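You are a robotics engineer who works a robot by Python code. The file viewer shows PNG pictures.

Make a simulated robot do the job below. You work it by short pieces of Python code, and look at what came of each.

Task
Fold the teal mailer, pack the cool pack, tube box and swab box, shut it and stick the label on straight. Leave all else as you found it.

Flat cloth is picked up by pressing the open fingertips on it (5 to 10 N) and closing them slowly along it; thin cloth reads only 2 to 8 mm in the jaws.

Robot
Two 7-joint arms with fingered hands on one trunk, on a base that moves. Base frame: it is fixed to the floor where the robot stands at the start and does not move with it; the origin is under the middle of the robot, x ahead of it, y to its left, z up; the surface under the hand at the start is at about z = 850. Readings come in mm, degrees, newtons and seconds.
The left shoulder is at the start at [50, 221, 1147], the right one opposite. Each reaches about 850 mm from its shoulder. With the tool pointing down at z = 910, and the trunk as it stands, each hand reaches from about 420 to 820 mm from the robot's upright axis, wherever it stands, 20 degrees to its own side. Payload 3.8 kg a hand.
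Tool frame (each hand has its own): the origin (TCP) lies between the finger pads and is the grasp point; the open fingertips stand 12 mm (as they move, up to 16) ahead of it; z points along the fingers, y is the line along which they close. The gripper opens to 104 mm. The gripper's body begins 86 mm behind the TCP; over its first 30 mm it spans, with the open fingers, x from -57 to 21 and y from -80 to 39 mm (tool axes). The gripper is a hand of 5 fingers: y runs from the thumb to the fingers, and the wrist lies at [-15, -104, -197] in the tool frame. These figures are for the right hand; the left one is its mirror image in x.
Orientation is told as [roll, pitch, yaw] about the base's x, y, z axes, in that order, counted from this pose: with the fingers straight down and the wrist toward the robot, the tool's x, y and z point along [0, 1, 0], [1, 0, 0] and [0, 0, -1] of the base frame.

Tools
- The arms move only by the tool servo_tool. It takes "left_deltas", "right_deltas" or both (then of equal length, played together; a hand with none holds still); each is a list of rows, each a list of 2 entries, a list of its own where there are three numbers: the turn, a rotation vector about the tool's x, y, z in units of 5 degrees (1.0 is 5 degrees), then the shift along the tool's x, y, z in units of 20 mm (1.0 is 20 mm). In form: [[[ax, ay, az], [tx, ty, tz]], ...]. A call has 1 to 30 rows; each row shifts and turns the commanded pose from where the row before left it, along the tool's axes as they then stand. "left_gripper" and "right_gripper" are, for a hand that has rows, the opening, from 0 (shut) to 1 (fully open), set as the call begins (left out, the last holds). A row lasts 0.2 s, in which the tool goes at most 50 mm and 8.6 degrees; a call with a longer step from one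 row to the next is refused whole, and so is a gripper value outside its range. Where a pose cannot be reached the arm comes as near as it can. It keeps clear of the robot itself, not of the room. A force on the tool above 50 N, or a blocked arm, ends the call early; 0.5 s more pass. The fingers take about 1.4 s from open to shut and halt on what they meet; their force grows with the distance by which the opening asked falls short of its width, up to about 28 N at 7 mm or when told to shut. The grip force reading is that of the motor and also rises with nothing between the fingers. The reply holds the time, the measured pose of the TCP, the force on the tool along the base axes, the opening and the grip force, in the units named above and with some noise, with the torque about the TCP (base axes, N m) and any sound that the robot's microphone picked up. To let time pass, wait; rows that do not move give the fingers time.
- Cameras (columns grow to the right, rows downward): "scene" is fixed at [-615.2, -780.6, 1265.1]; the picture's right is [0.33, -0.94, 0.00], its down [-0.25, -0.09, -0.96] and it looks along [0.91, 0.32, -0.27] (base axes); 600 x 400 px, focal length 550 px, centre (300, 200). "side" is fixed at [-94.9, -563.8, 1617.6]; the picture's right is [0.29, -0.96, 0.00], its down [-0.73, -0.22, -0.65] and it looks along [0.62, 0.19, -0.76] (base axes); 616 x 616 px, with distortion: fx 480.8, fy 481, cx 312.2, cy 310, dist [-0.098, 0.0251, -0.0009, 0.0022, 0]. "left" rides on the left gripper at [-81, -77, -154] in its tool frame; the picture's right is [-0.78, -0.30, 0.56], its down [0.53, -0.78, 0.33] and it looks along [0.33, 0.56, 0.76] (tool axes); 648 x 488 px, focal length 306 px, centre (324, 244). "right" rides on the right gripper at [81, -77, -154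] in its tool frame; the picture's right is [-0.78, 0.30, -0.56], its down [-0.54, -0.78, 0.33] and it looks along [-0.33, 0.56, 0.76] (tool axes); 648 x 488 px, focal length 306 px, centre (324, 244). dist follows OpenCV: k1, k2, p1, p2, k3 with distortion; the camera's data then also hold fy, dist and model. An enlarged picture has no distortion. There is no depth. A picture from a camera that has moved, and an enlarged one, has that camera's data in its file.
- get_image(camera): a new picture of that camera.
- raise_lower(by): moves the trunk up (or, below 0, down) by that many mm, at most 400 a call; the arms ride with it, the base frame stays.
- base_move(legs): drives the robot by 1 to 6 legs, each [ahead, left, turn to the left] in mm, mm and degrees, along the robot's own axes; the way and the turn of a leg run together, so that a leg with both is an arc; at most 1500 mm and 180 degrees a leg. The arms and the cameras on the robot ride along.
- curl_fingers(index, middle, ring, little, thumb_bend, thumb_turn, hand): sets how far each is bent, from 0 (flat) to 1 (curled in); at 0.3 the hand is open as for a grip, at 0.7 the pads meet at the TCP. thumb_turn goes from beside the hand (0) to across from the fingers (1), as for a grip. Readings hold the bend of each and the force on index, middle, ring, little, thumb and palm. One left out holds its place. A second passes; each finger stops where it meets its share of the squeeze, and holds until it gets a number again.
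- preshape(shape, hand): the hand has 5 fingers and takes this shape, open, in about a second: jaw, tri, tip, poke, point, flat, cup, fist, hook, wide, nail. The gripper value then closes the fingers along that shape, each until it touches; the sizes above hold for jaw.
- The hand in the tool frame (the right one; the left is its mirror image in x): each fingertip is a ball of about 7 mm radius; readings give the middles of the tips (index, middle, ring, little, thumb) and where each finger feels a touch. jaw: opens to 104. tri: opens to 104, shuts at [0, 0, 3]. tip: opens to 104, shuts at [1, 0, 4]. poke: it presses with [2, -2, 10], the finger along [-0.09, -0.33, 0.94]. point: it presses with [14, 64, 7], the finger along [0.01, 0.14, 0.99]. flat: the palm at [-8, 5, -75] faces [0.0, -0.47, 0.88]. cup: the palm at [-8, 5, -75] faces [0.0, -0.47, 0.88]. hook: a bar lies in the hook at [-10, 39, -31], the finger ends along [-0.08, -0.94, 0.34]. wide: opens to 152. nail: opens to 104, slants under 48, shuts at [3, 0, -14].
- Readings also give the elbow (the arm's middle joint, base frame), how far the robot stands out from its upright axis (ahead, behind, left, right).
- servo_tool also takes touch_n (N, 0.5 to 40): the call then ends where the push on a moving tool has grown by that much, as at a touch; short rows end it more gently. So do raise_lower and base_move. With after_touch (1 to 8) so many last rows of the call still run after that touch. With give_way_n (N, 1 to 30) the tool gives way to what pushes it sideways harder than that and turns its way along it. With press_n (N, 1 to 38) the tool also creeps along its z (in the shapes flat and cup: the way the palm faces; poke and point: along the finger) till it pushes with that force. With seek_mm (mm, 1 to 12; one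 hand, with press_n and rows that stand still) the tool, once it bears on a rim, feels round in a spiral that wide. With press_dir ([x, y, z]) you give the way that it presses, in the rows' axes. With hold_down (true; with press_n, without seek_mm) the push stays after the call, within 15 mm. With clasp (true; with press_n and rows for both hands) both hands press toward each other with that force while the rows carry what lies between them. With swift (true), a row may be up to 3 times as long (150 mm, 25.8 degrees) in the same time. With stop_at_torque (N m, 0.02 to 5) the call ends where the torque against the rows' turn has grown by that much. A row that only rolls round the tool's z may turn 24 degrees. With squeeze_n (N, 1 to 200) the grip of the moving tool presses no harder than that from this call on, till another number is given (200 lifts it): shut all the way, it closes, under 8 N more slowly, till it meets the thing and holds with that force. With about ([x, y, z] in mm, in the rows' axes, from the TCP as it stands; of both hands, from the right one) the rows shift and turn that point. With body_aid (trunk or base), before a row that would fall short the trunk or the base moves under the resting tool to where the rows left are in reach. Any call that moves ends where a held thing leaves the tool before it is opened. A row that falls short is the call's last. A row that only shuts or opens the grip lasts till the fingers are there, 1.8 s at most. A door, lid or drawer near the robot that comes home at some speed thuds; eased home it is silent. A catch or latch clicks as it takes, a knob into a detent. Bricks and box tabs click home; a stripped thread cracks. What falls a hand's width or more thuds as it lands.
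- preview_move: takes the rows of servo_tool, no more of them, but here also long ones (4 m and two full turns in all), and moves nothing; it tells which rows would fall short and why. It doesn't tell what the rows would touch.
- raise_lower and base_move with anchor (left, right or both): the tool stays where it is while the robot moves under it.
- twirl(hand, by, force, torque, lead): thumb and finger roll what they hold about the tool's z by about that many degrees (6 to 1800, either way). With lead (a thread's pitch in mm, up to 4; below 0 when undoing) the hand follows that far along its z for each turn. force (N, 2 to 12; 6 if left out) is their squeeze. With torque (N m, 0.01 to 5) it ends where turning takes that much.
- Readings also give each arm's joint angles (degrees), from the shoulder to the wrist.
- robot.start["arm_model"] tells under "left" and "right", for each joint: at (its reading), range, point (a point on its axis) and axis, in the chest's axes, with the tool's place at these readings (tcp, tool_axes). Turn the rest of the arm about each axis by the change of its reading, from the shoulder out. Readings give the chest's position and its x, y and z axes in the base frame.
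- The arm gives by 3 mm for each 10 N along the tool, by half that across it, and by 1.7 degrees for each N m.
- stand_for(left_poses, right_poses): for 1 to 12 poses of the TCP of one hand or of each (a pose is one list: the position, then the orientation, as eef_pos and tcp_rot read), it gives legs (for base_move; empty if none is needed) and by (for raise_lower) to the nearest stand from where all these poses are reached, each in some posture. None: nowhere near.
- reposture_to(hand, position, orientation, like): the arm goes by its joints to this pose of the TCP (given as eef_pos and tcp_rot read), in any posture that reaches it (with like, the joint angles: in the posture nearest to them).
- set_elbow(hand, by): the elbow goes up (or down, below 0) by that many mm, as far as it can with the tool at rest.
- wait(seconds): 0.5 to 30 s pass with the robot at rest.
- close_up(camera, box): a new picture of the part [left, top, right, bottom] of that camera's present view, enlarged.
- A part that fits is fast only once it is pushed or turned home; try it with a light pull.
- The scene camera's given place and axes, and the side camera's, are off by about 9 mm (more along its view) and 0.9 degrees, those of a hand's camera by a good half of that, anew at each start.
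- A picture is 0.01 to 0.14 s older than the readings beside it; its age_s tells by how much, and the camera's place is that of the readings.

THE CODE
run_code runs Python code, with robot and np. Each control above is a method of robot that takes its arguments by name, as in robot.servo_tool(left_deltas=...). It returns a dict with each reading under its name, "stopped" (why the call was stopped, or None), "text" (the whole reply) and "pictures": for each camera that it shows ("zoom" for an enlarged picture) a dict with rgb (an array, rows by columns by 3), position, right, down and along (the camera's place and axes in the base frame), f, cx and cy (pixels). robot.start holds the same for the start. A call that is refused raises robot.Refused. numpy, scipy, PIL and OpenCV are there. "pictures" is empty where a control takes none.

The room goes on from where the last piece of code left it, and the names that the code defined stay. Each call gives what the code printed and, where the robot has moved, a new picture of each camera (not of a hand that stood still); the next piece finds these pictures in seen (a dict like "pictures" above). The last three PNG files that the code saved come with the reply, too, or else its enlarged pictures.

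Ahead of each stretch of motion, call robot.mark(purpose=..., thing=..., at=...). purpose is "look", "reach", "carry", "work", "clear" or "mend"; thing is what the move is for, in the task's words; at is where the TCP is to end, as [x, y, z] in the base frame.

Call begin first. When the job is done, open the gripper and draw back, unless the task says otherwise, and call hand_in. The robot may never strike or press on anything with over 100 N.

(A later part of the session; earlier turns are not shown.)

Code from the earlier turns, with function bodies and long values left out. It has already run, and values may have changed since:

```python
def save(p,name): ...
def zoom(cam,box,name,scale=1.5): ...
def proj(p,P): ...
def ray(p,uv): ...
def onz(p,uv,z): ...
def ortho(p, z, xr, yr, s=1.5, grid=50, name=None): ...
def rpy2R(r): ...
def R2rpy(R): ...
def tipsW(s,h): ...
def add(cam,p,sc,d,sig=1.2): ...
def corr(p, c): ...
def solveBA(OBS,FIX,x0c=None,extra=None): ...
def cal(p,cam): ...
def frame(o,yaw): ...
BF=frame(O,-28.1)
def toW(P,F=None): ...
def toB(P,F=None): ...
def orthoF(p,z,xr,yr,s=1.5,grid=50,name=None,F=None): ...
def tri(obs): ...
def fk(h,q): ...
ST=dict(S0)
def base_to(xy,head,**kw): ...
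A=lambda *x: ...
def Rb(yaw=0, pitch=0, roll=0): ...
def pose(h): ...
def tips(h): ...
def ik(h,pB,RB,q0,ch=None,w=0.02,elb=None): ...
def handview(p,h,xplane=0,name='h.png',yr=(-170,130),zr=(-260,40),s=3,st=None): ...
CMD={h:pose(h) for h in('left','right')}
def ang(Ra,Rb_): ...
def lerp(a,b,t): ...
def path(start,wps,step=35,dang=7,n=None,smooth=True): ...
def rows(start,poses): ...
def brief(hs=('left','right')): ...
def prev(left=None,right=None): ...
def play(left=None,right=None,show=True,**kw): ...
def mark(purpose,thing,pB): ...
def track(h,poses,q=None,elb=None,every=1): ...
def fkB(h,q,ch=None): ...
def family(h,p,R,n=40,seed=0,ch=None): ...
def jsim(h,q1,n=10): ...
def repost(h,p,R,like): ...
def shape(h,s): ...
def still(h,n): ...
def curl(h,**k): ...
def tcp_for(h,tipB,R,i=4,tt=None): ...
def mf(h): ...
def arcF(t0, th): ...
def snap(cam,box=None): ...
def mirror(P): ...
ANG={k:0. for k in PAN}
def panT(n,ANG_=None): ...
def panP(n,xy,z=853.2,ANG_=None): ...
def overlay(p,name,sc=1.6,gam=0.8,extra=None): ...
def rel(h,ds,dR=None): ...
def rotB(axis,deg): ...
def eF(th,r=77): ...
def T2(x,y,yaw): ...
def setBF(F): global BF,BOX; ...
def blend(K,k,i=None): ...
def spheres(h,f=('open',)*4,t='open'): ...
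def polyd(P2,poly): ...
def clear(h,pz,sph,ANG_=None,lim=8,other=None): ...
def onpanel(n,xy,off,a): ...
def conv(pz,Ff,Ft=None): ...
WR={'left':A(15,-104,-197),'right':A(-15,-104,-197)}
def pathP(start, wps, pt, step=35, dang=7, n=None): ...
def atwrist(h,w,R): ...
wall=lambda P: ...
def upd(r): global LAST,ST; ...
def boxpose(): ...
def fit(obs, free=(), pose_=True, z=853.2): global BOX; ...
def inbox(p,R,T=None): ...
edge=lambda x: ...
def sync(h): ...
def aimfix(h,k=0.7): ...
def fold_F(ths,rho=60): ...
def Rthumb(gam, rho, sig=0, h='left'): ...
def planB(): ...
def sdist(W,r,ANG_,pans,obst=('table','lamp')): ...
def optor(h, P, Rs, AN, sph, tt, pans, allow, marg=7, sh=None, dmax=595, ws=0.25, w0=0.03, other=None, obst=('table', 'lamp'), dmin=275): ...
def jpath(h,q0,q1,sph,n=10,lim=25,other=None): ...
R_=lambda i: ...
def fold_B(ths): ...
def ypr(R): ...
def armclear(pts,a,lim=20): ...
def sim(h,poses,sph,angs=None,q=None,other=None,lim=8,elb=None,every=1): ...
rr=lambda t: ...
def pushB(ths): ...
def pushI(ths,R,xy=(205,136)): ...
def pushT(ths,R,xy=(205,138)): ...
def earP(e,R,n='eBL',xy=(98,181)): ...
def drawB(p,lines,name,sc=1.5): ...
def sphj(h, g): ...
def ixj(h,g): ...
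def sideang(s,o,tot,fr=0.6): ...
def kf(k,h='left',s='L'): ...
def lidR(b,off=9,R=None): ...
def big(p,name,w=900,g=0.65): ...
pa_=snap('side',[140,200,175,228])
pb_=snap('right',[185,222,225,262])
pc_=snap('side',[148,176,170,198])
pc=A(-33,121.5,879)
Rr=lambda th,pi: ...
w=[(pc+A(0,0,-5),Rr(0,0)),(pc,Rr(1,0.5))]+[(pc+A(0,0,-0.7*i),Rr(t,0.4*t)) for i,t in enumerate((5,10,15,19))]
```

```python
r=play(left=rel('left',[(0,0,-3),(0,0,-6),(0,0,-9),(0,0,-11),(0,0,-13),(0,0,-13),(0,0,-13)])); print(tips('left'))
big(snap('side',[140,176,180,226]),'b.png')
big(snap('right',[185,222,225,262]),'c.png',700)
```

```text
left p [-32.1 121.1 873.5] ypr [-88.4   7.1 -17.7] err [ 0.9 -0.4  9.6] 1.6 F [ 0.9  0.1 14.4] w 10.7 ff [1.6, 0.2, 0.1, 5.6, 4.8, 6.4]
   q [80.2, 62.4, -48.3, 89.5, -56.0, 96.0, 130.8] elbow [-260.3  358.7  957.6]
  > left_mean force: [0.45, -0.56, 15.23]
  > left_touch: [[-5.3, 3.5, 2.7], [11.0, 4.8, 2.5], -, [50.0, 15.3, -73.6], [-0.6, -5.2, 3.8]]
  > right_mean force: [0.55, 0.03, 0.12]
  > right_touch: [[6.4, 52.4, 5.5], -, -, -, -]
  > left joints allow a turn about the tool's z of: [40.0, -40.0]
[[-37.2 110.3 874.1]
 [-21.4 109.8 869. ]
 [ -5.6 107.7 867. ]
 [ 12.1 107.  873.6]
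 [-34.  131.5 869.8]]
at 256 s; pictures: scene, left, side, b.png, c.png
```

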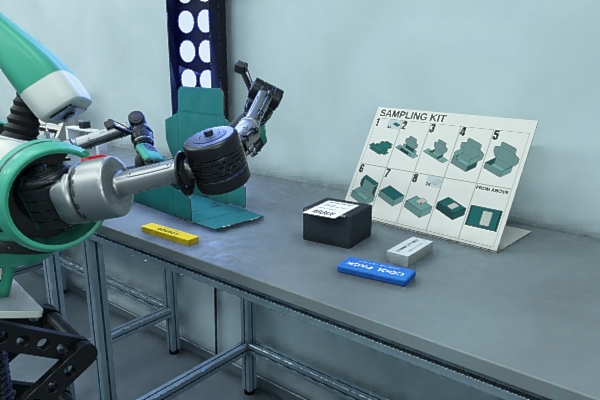

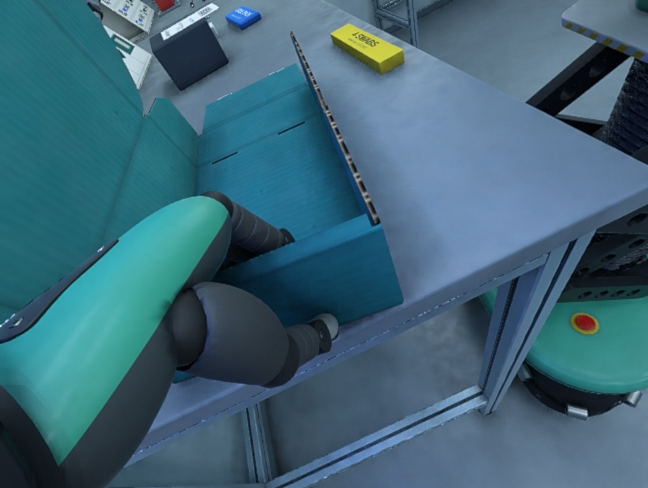

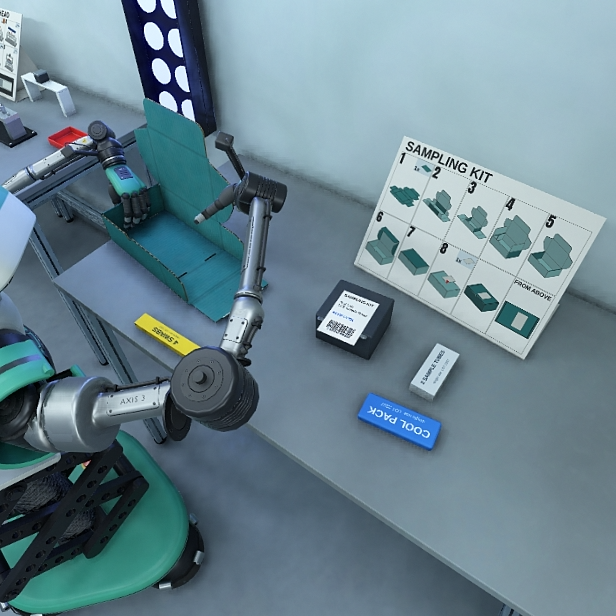

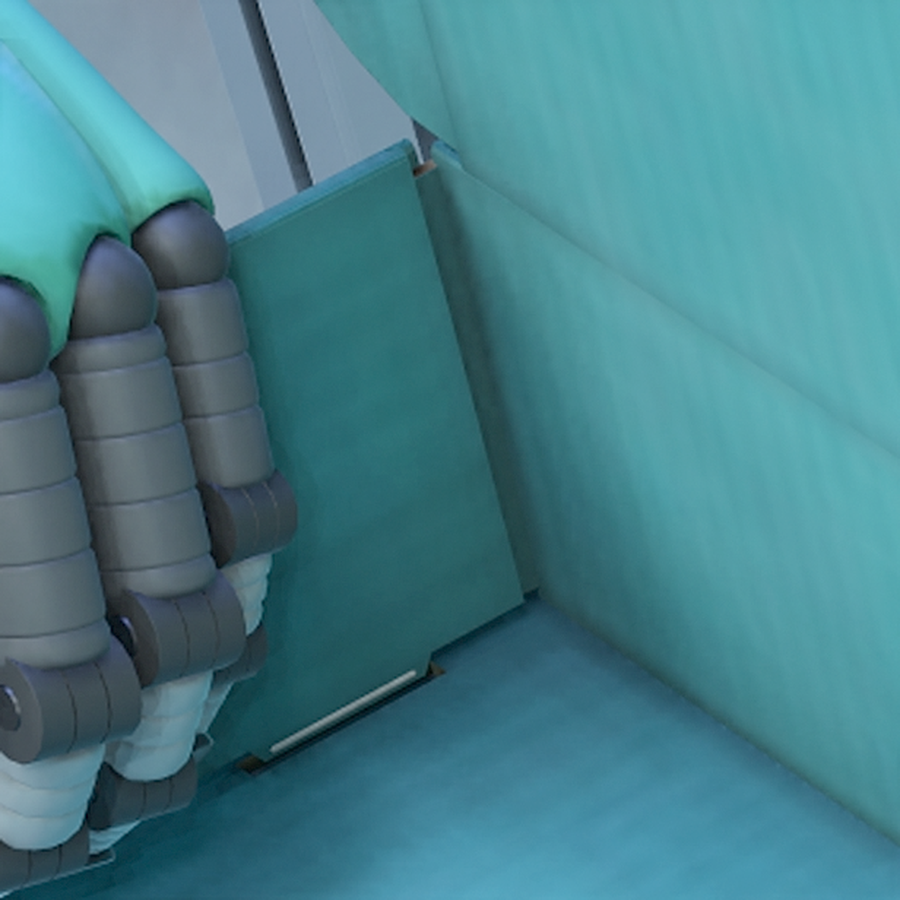

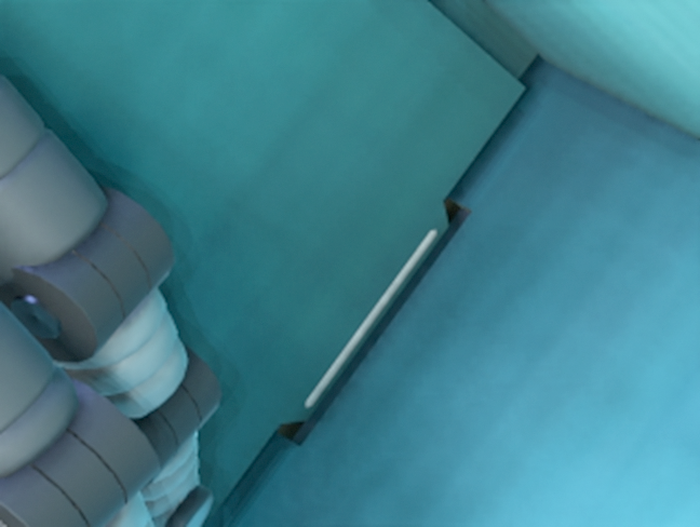

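```python
print([k for k in ST if not k.startswith(('left_','right_'))])
pS=snap('side',[145,203,169,227]); big(pS,'a.png',960,0.5)
pR=snap('right',[190,226,222,258]); big(pR,'b.png',960,0.5); print(pS['rgb'].shape,pR['rgb'].shape)
```

```text
['stopped', 'text', 'time', 'trunk travel left (down, up)', 'robot x, y, heading', 'stands out', 'chest position', 'chest axes', 'pictures', 'arm_model', "left joints allow a turn about the tool's z of", "right joints allow a turn about the tool's z of", 'left hand out of reach, approached as far as the arm can', 'the left forearm leant on something, up to 11 N', 'the left forearm leant on something, up to 13 N']
(616, 616, 3) (488, 648, 3)
at 256 s; pictures: a.png, b.png
```

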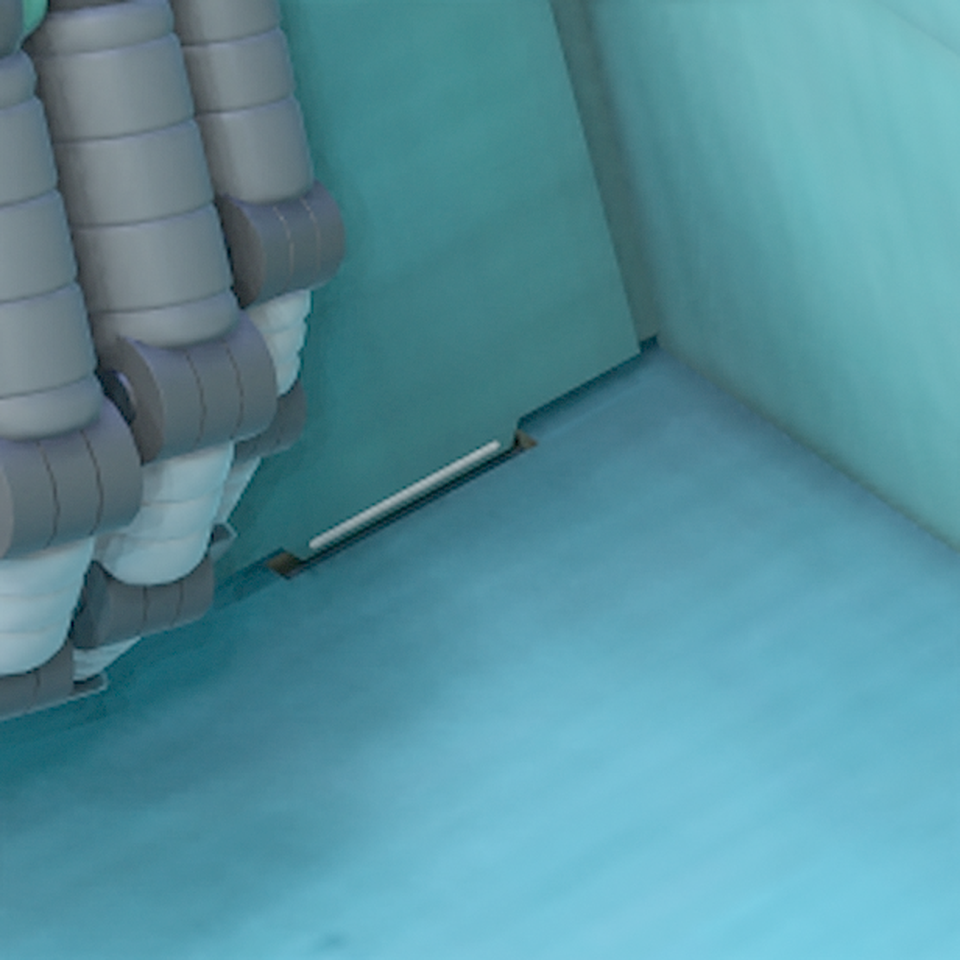

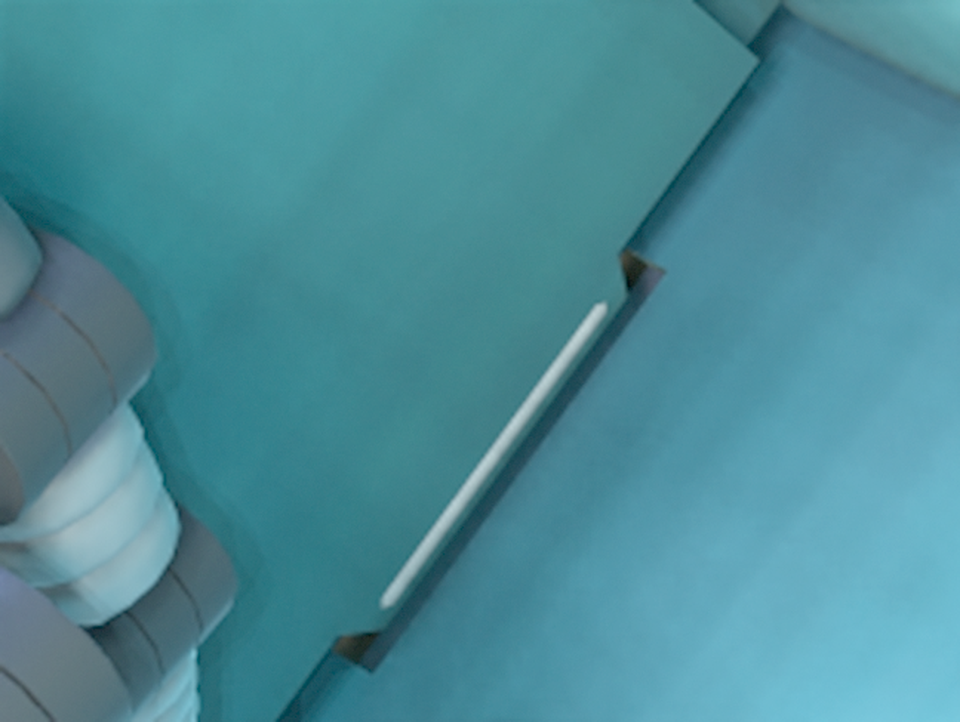

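```python
def loc(p,sc,n1,n2,pts,dy):
    a=toB(onz(p,np.array(n1)/sc,853.2)); b=toB(onz(p,np.array(n2)/sc,853.2)); ex=(b-a)/np.linalg.norm(b-a); ey=np.cross((0,0,1),ex)
    o=toB(p['position']); print('slot',a,b,'len',np.linalg.norm(b-a),'cam',o)
    for k,uv in pts.items():
        d=toB(np.array(p['position'])+ray(p,np.array(uv)/sc))-o
        t=(dy-(o-a)@ey)/(d@ey); P=o+t*d; Q=toB(onz(p,np.array(uv)/sc,853.2))
        print('  ',k,'x',round((P-a)@ex,1),'h',round(P[2]-853.2,2),' on base: y',round((Q-a)@ey,2))
loc(pS,960/616,(288,578),(539,442),{'line':(405,496),'tabbot':(301,562),'tabbot2':(514,443),'edge':(520,420),'edge2':(281,549),'corner':(639,351),'far':(268,565)},1.5)
loc(pR,960/648,(372,671),(666,271),{'line':(494,455),'tabbot':(378,631),'tabbot2':(628,290),'edge':(620,252),'edge2':(337,637),'corner':(760,61),'far':(334,649)},1.5)
```

```text
slot [ 28.5 116.4 853.2] [ 62.4 115.1 853.2] len 33.91166536592583 cam [-431.9 -851.6 1624.2]
   line x 17.0 h 1.07  on base: y 2.88
   tabbot x 2.7 h -0.1  on base: y 1.38
   tabbot2 x 31.6 h 0.35  on base: y 1.95
   edge x 33.2 h 2.75  on base: y 5.03
   edge2 x 0.9 h 2.76  on base: y 5.04
   corner x 49.7 h 3.32  on base: y 5.77
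   far x -1.1 h 1.68  on base: y 3.66
slot [ 28.4 116.4 853.2] [ 62.2 115.  853.2] len 33.88137863390634 cam [  11.8 -259.4 1207.2]
   line x 16.8 h 1.31  on base: y 2.9
   tabbot x 2.5 h 0.31  on base: y 1.83
   tabbot2 x 31.4 h 0.38  on base: y 1.91
   edge x 33.2 h 3.05  on base: y 4.78
   edge2 x 0.7 h 2.98  on base: y 4.7
   corner x 49.7 h 3.11  on base: y 4.85
   far x -0.1 h 2.55  on base: y 4.24
at 256 s; pictures: none, as the robot has not moved
```

```python
r=play(left=rel('left',[(0,0,-3),(0,0,-6),(0,0,-9),(0,0,-12),(0,0,-12),(0,0,-12)])); print(tips('left'))
pR=snap('right',[190,226,222,258]); big(pR,'b.png',960,0.5)
big(snap('side',[140,176,180,226]),'a.png')
```

```text
left p [-31.2 121.  868.7] ypr [-88.8   7.5 -16. ] err [ 1.8 -0.5 16.8] 3.3 F [ 2.4 -1.4 26.9] w 9.9 ff [1.4, 0.3, 0.0, 6.0, 4.2, 18.3]
   q [79.3, 63.1, -48.1, 90.3, -56.4, 94.4, 129.2] elbow [-266.7  358.9  957.8]
  > left_mean force: [1.28, -2.02, 27.37]
  > left_touch: [[-4.9, 4.2, 3.2], -, -, [48.5, 15.3, -74.8], [-2.1, -5.3, 3.2]]
  > right_mean force: [0.61, -0.12, 0.1]
  > left joints allow a turn about the tool's z of: [40.0, -40.0]
  > heard: click, click
[[-36.3 110.7 867.4]
 [-20.4 109.7 864.5]
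 [ -4.6 107.6 863.1]
 [ 14.8 105.3 870.6]
 [-32.9 131.4 864.8]]
at 258 s; pictures: scene, left, side, b.png, a.png
```

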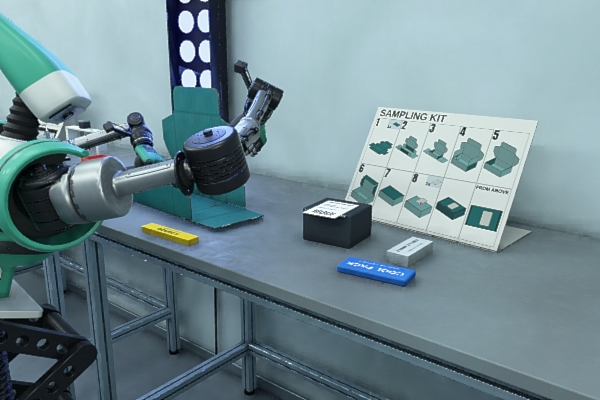

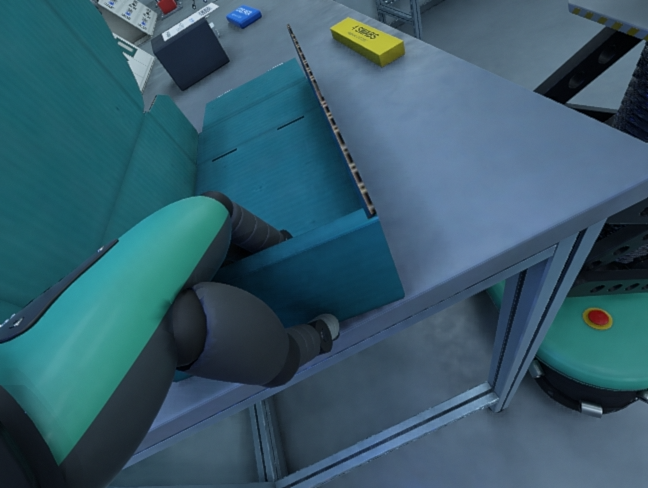

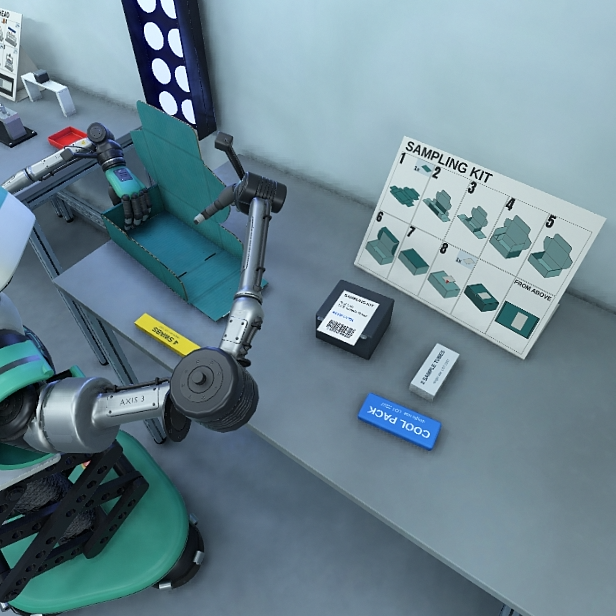

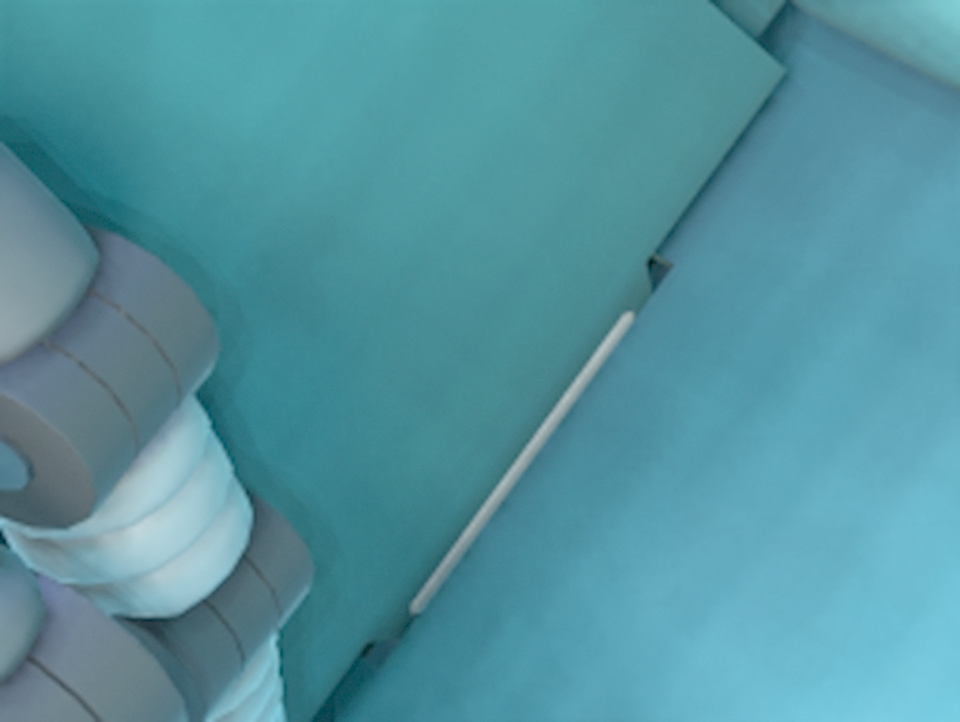

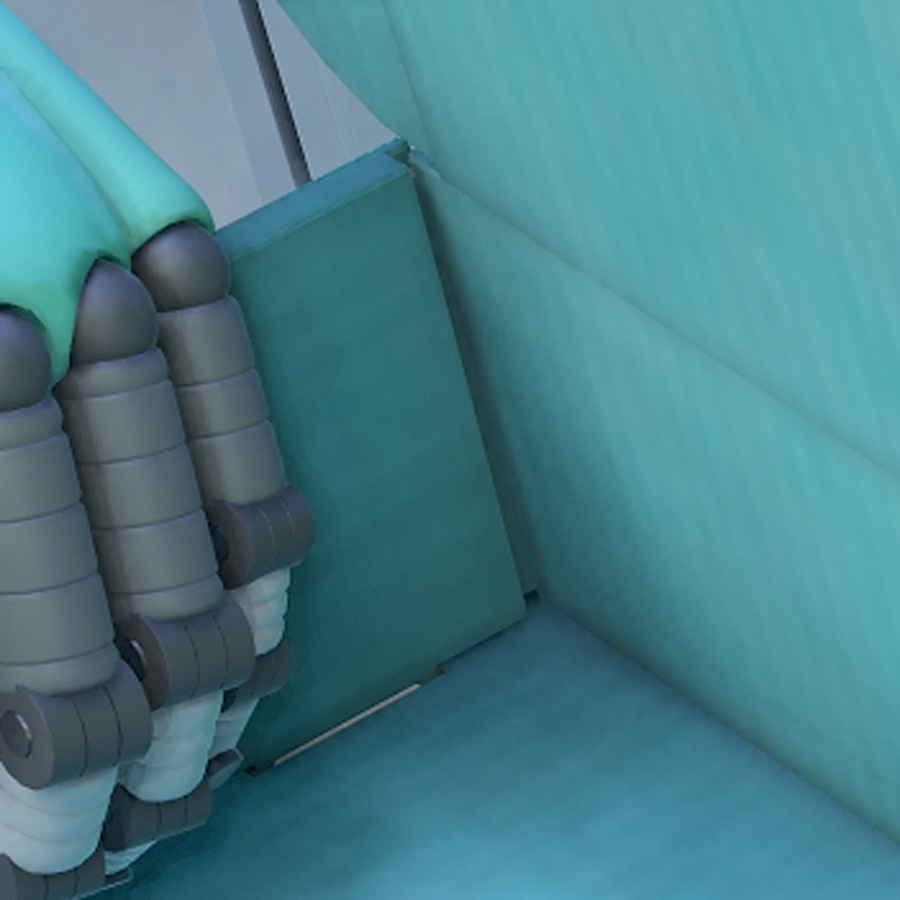

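```python
w=[(A(-33,121.5,860),Rr(18,7.2)),(A(-33,121.5,868),Rr(16,6.4)),(A(-33,121.5,871),Rr(11,4.4)),(A(-33,121.5,873),Rr(6,2.4)),(A(-33,121.5,874),rotB((0,0,1),-1)@Rr(2,0.8)),(A(-33,121.5,874),rotB((0,0,1),-2)@Rr(0,0))]
mark('work','mailer left side wall',w[-1][0])
r=play(left=w); print(tips('left'))
ANG['B']=90
p=snap('side',[90,90,300,330]); overlay(p,'a.png',1.5)
p2=snap('right'); overlay(p2,'b.png',1.5)
p3=snap('left'); overlay(p3,'c.png',1.5)
```

```text
left p [-32.9 123.7 876.4] ypr [-92.1  -0.2  -0.3] err [0.1 2.2 2.4] 0.4 F [ 0.4  0.1 -0.5] w 6.7 ff [3.0, 0.9, 0.1, 0.1, 4.1, 0.1]
   q [79.6, 69.4, -46.1, 104.1, -64.9, 87.7, 126.6] elbow [-285.2  378.5  973.1]
  > left_touch: [[-5.5, 4.3, 4.2], [10.9, 4.2, 4.4], -, -, [-1.2, -4.7, 2.9]]
  > left joints allow a turn about the tool's z of: [300.0, -40.0]
[[-39.3 115.5 872. ]
 [-22.5 113.5 872.5]
 [ -6.1 109.5 876.3]
 [  9.1 105.  888.5]
 [-33.6 135.2 873.3]]
at 260 s; pictures: scene, left, side, a.png, b.png, c.png
```

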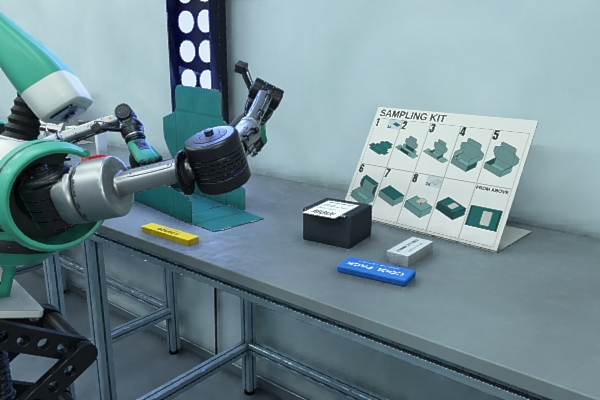

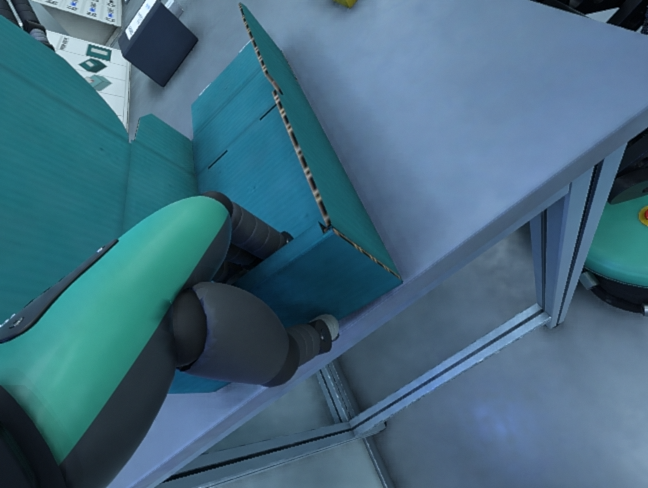

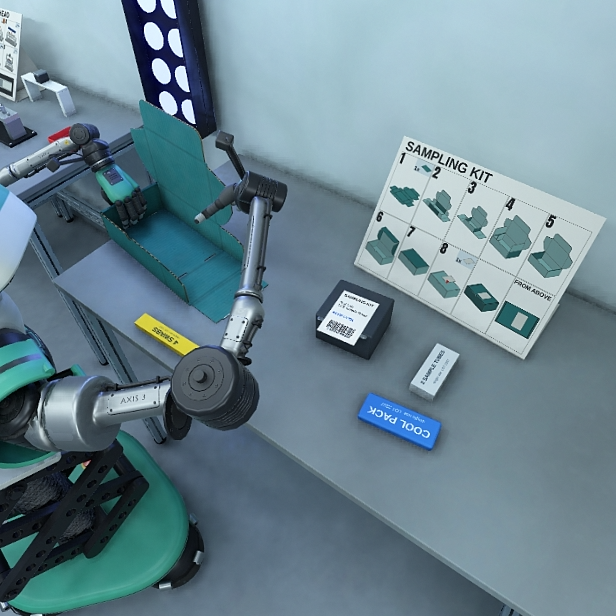

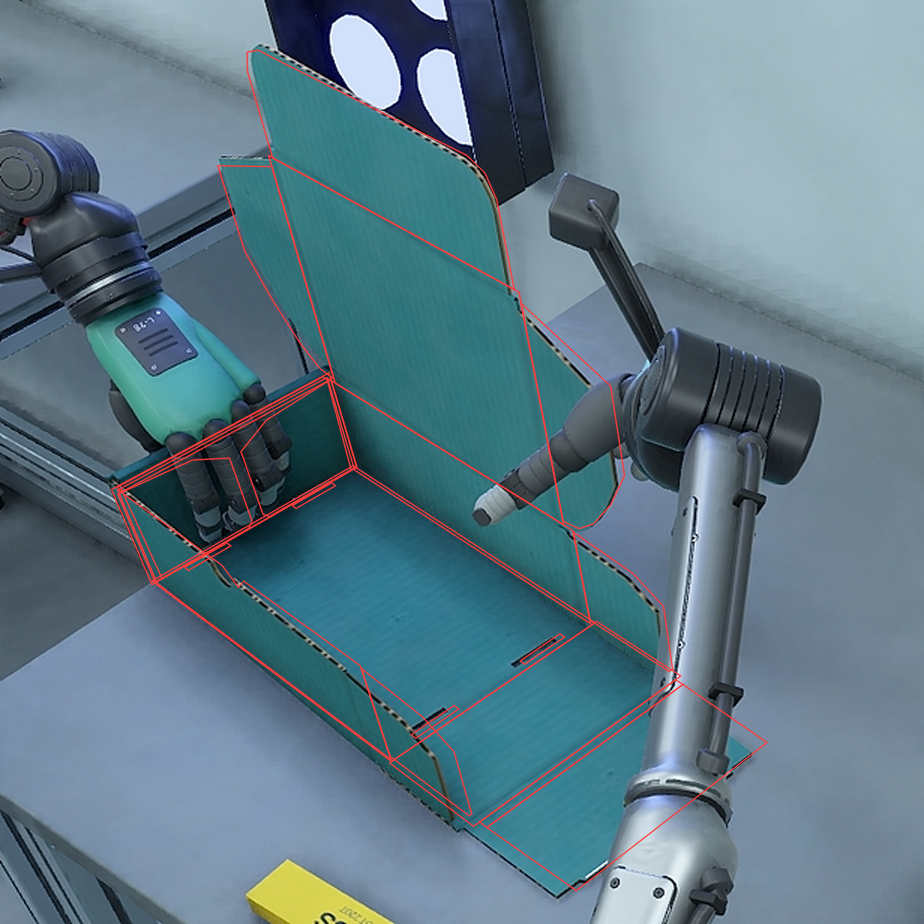

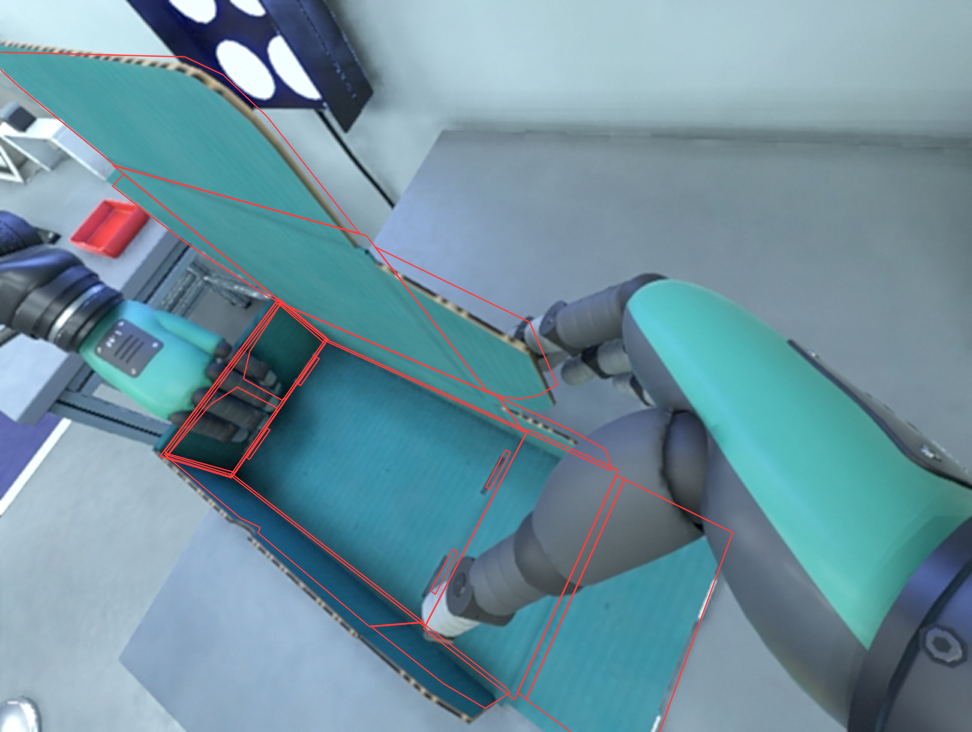

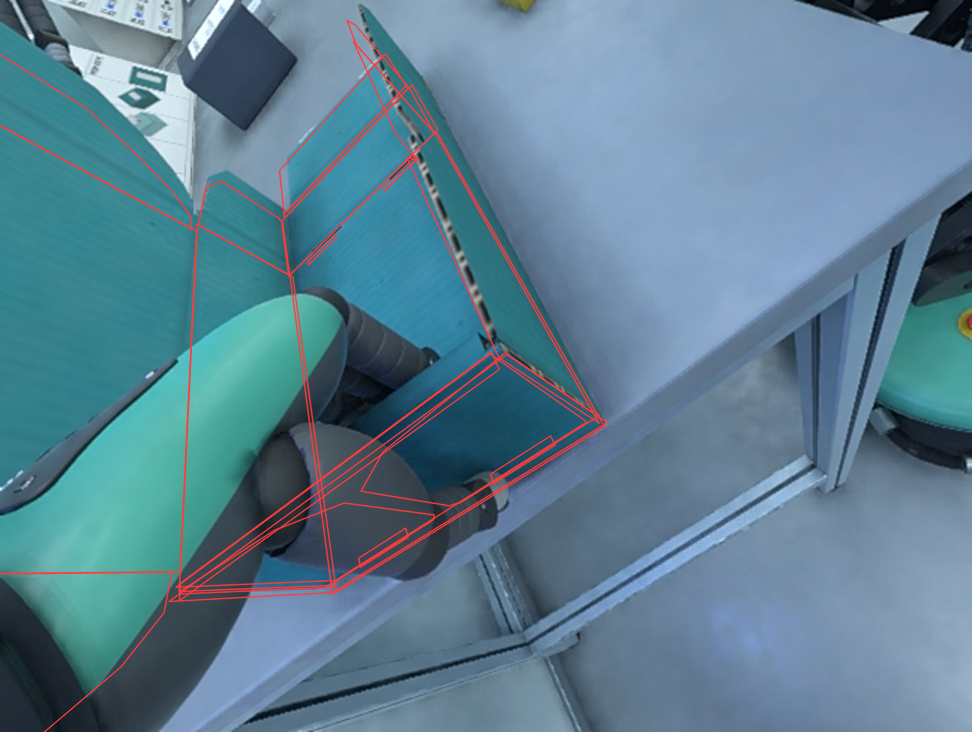

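```python
ANG.update({'F':90,'B':90,'lid':0})
fit([(p,1.5,{('iR',-77,-286):(557,896),('iR',77,-286):(755,752),('base',-26.6,-117.4):(446,707),('base',60,-117.4):(555,635),('eFR',-141,-201,851.7):(434,756),('lid',319,-115,851.7):(517,295)}),
     (p2,1.5,{('eFR',-141,-201,851.7):(469,721),('dR',289,-183,851.7):(525,343),('lid',319,-115,851.7):(364,248),('eBR',153,-177,851.7):(577,442)})],free=('F','B','lid'))
overlay(p,'a.png',1.5); overlay(p2,'b.png',1.5)
```

```text
box [ 2.4  0.5 -2.7] {'F': np.float64(88.8), 'B': np.float64(90.8), 'lid': np.float64(0.1)} res px [-2.  2.  2.  3.  2. -0.  3.  3.  0.  1. -2.  3.  0. -0.  2. -1.  0. -1. -8. -3.]
at 260 s; pictures: a.png, b.png
```

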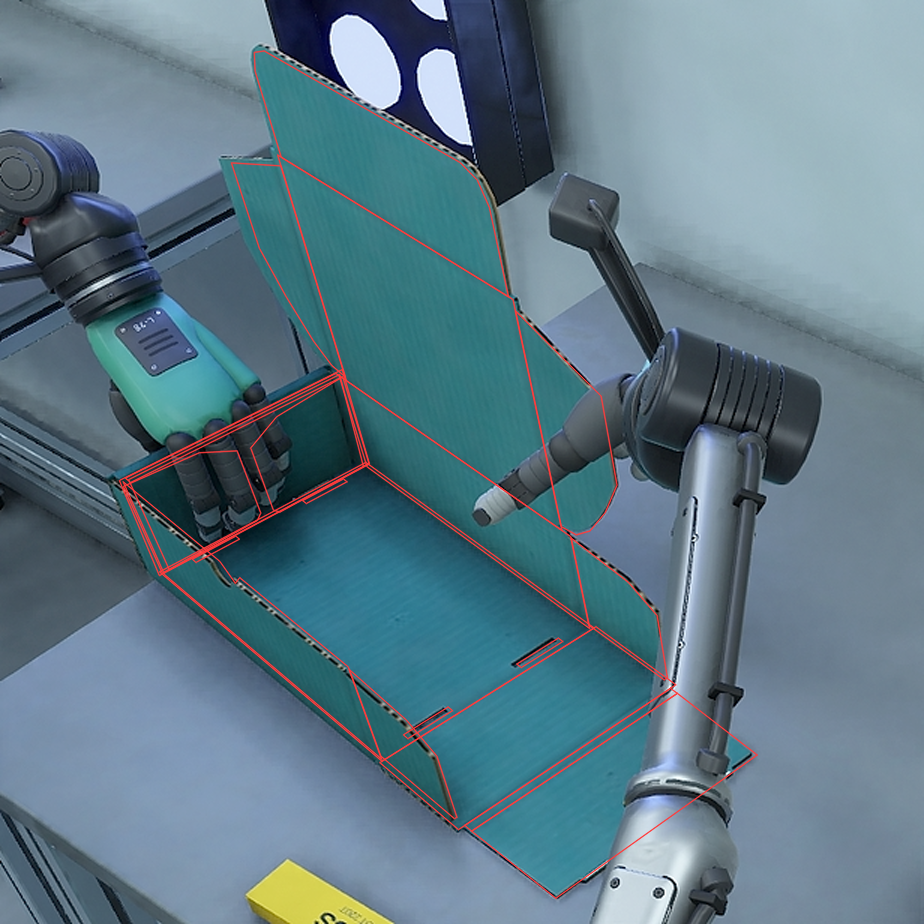

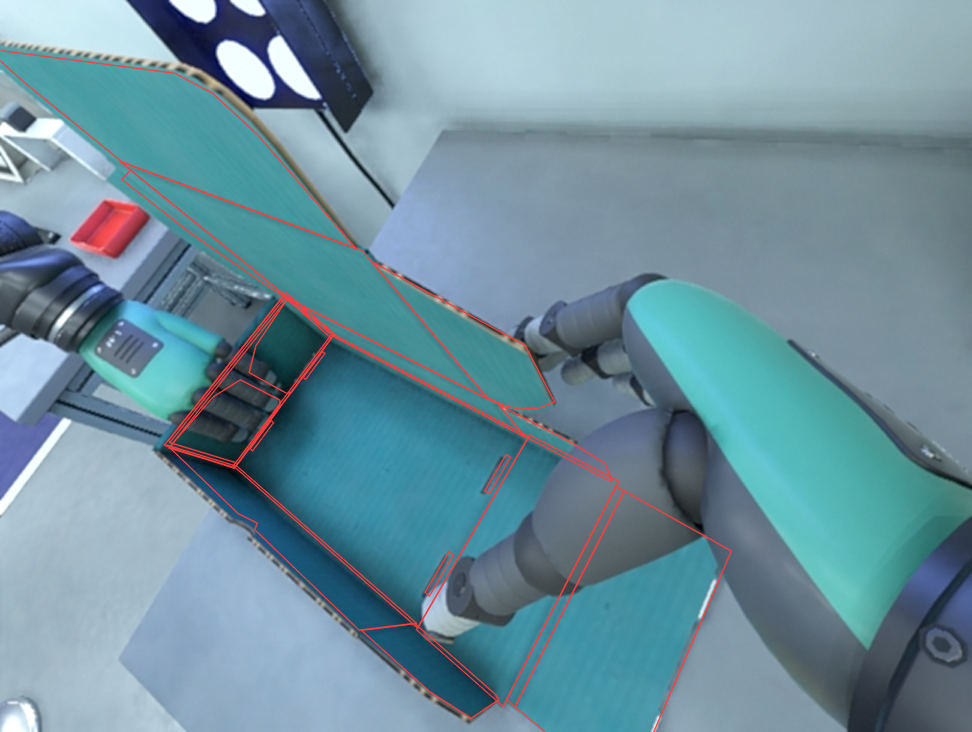

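```python
BOX=T2(-1,1,-1.6); setBF(BF@BOX); print(np.round(BOX,3)); ANG.update({'F':89.5,'B':90.3,'lid':0})
brief()
g=0.5; sRh=sphj('right',g); IXh=ixj('right',g); oL_=(sphj('left',.08),pose('left'))
es=[-5,15,35,55,75,92,106,118,128]
P=[onpanel('eBR',(130,-181),9,{'eBR':e}) for e in es]
AN=[{'eBR':max(e,0)} for e in es]
Rs=[Rb(y,-4,40) for y in np.interp(es,[0,128],[10,22])]
w=optor('right',P,Rs,AN,sRh,IXh,['eBR','oR','iR','base','B','dR','lid','eFR','F'],{('i3','eBR'):-1,('m3','eBR'):0,('i2','eBR'):2,('m2','eBR'):2,('r3','eBR'):2},obst=('table','disp'),ws=0.15)
for z in w: print(np.round(z[0]+z[1]@IXh),np.round(ypr(z[1])))
q=sim('right',w,sRh,AN,other=oL_)
```

```text
[[ 1.  0.  0.  0.]
 [-0.  1.  0.  0.]
 [ 0.  0.  1.  0.]
 [ 0.  0.  0.  1.]]
left p [-35.3 121.7 876.4] ypr [-90.5  -0.2  -0.3] err [0.  2.2 2.4] 0.4 F [ 0.4  0.1 -0.5] w 6.7 ff [3.0, 0.9, 0.1, 0.1, 4.1, 0.1]
   q [79.6, 69.4, -46.1, 104.1, -64.9, 87.7, 126.6] elbow [-294.7  369.4  973.1]
right p [  38.6 -188.  1032.3] ypr [ 17.7 -12.5  50.2] err [-0.3 -1.1  0.3] 0.1 F [ 0.5  0.  -0.3] w 103.2 ff [0.0, 0.0, 0.1, 0.0, 0.0, 0.0]
   q [127.0, 48.5, -90.2, 88.8, 129.6, -60.2, 40.3] elbow [-249.2 -543.8 1079.7]
  > left_touch: [[-5.5, 4.3, 4.2], [10.9, 4.2, 4.4], -, -, [-1.2, -4.7, 2.9]]
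  > left joints allow a turn about the tool's z of: [300.0, -40.0]
[  96. -180.  900.] [15. -4. 40.]
[  76. -181.  900.] [15. -4. 40.]
[  56. -176.  900.] [16. -4. 40.]
[  40. -164.  899.] [16. -4. 40.]
[  29. -147.  899.] [17. -4. 40.]
[  24. -130.  899.] [17. -4. 40.]
[  24. -116.  899.] [17. -4. 40.]
[  27. -104.  899.] [18. -4. 40.]
[ 31. -95. 899.] [18. -4. 40.]
0 [  66. -195.  901.] q [119  51 -98  97 114 -43  35] e0 el [-251 -553 1048] i3~eBR-:5 m3~eBR-:8 
1 [  46. -197.  901.] q [120  54 -99 102 112 -42  37] e0 el [-264 -563 1048] i2~eBR-:7 i3~eBR-:0 m3~eBR-:6 
2 [  26. -191.  901.] q [ 121   56 -100  107  110  -41   41] e0 el [-272 -570 1050] i3~eBR-:0 
3 [  10. -180.  901.] q [ 122   57 -100  110  108  -40   44] e0 el [-275 -571 1052] i3~eBR-:0 
4 [  -1. -163.  901.] q [ 123   56 -101  113  105  -39   49] e0 el [-271 -568 1055] i3~eBR-:1 
5 [  -6. -147.  901.] q [ 124   54 -101  113  103  -38   52] e0 el [-264 -561 1059] i3~eBR-:1 
6 [  -5. -133.  901.] q [ 124   51 -102  113  102  -38   54] e0 el [-255 -553 1062] i3~eBR-:1 
7 [  -3. -121.  901.] q [ 124   49 -102  111  102  -37   55] e0 el [-247 -545 1064] i2~eBR-:6 i3~eBR-:1 
8 [   2. -112.  901.] q [ 124   47 -102  110  102  -37   55] e0 el [-239 -538 1065] i2~eBR-:4 i3~eBR-:1
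at 260 s; pictures: none, as the robot has not moved
```

```python
mark('reach','mailer back right ear',w[0][0])
e0=(w[0][0]+A(4,-6,36),w[0][1])
pa=path(CMD['right'],[e0],step=26)
lf=rel('left',[(0,-0.5,-3),(0,-1,-6),(0,-1,-9),(0,-1,-11)])
r=play(left=lf,right=pa,left_gripper=0.0,squeeze_n=200,show=False); brief(('left',))
es2=[-5,12,29,46,63,80,96,110,121,129]
Rs2=[Rb(y,-4,40) for y in np.interp(es2,[0,128],[15,18])]
eR=lambda e,R: tcp_for('right',onpanel('eBR',(130,-181),9,{'eBR':e}),R,tt=IXh)
w=[eR(e,R) for e,R in zip(es2,Rs2)]; wb=[eR(e,Rs2[-1]) for e in (112,95,78,66)]
pa=path(CMD['right'],[(w[0][0]+A(4,-2,14),w[0][1]),(w[0][0]+A(3,0,3),w[0][1])],n=3)
mark('work','mailer back right ear',w[-1][0])
r=play(right=pa+w+[w[-1]]*6+wb,right_gripper=0.5); print(tips('right')); brief(('left',))
ANG['eBR']=86
p=snap('side',[120,170,300,330]); overlay(p,'a.png',1.5)
p2=snap('right'); overlay(p2,'b.png',1.5)
```

```text
left p [-35.5 120.1 867.9] ypr [-90.6  -0.1  -0.1] err [-0.2  1.5  4.9] 0.2 F [-1.3  0.5  8.7] w 5.7 ff [16.3, 8.1, 1.5, 0.0, 26.8, 0.0]
   q [80.6, 70.3, -47.6, 104.7, -64.2, 86.6, 126.2] elbow [-296.6  368.8  969.8]
  > left_touch: [[-3.0, 5.0, 4.1], [10.8, 5.1, 2.0], [27.2, 4.5, -0.7], -, [-0.3, -4.2, 2.3]]
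  > left joints allow a turn about the tool's z of: [300.0, -40.0]
  > right joints allow a turn about the tool's z of: [120.0, -110.0]
right p [   3.6 -171.8  903.3] ypr [18.  -3.8 40.1] err [-0.   0.   2.7] 0.2 F [-0.8 -0.  -0.2] w 51.6 ff [0.0, 0.0, 0.0, 0.1, 0.1, 0.1]
   q [121.5, 56.1, -99.0, 110.2, 109.0, -40.9, 42.9] elbow [-272.4 -570.2 1050.7]
  > left_touch: [[-7.0, 6.1, 3.8], [9.2, 3.5, 2.7], [26.5, 1.6, -1.5], -, [-1.8, -4.1, 2.2]]
  > right joints allow a turn about the tool's z of: [150.0, -140.0]
[[  32.4 -154.4  902. ]
 [  35.1 -167.2  891.3]
 [  39.6 -181.4  883.2]
 [  49.7 -199.5  882.7]
 [ -29.9 -180.8  903.3]]
left p [-34.2 119.6 868.5] ypr [-90.6  -0.    0. ] err [1.2 1.1 5.5] 0.2 F [2.9 0.9 8.3] w 5.2 ff [19.2, 6.5, 0.6, 0.0, 26.2, 0.1]
   q [79.9, 70.2, -47.9, 104.4, -64.5, 85.9, 125.5] elbow [-298.2  368.2  970. ]
  > left_touch: [[-7.0, 6.1, 3.8], [9.2, 3.5, 2.7], [26.5, 1.6, -1.5], -, [-1.8, -4.1, 2.2]]
  > right joints allow a turn about the tool's z of: [150.0, -140.0]
at 266 s; pictures: scene, right, left, side, a.png, b.png
```

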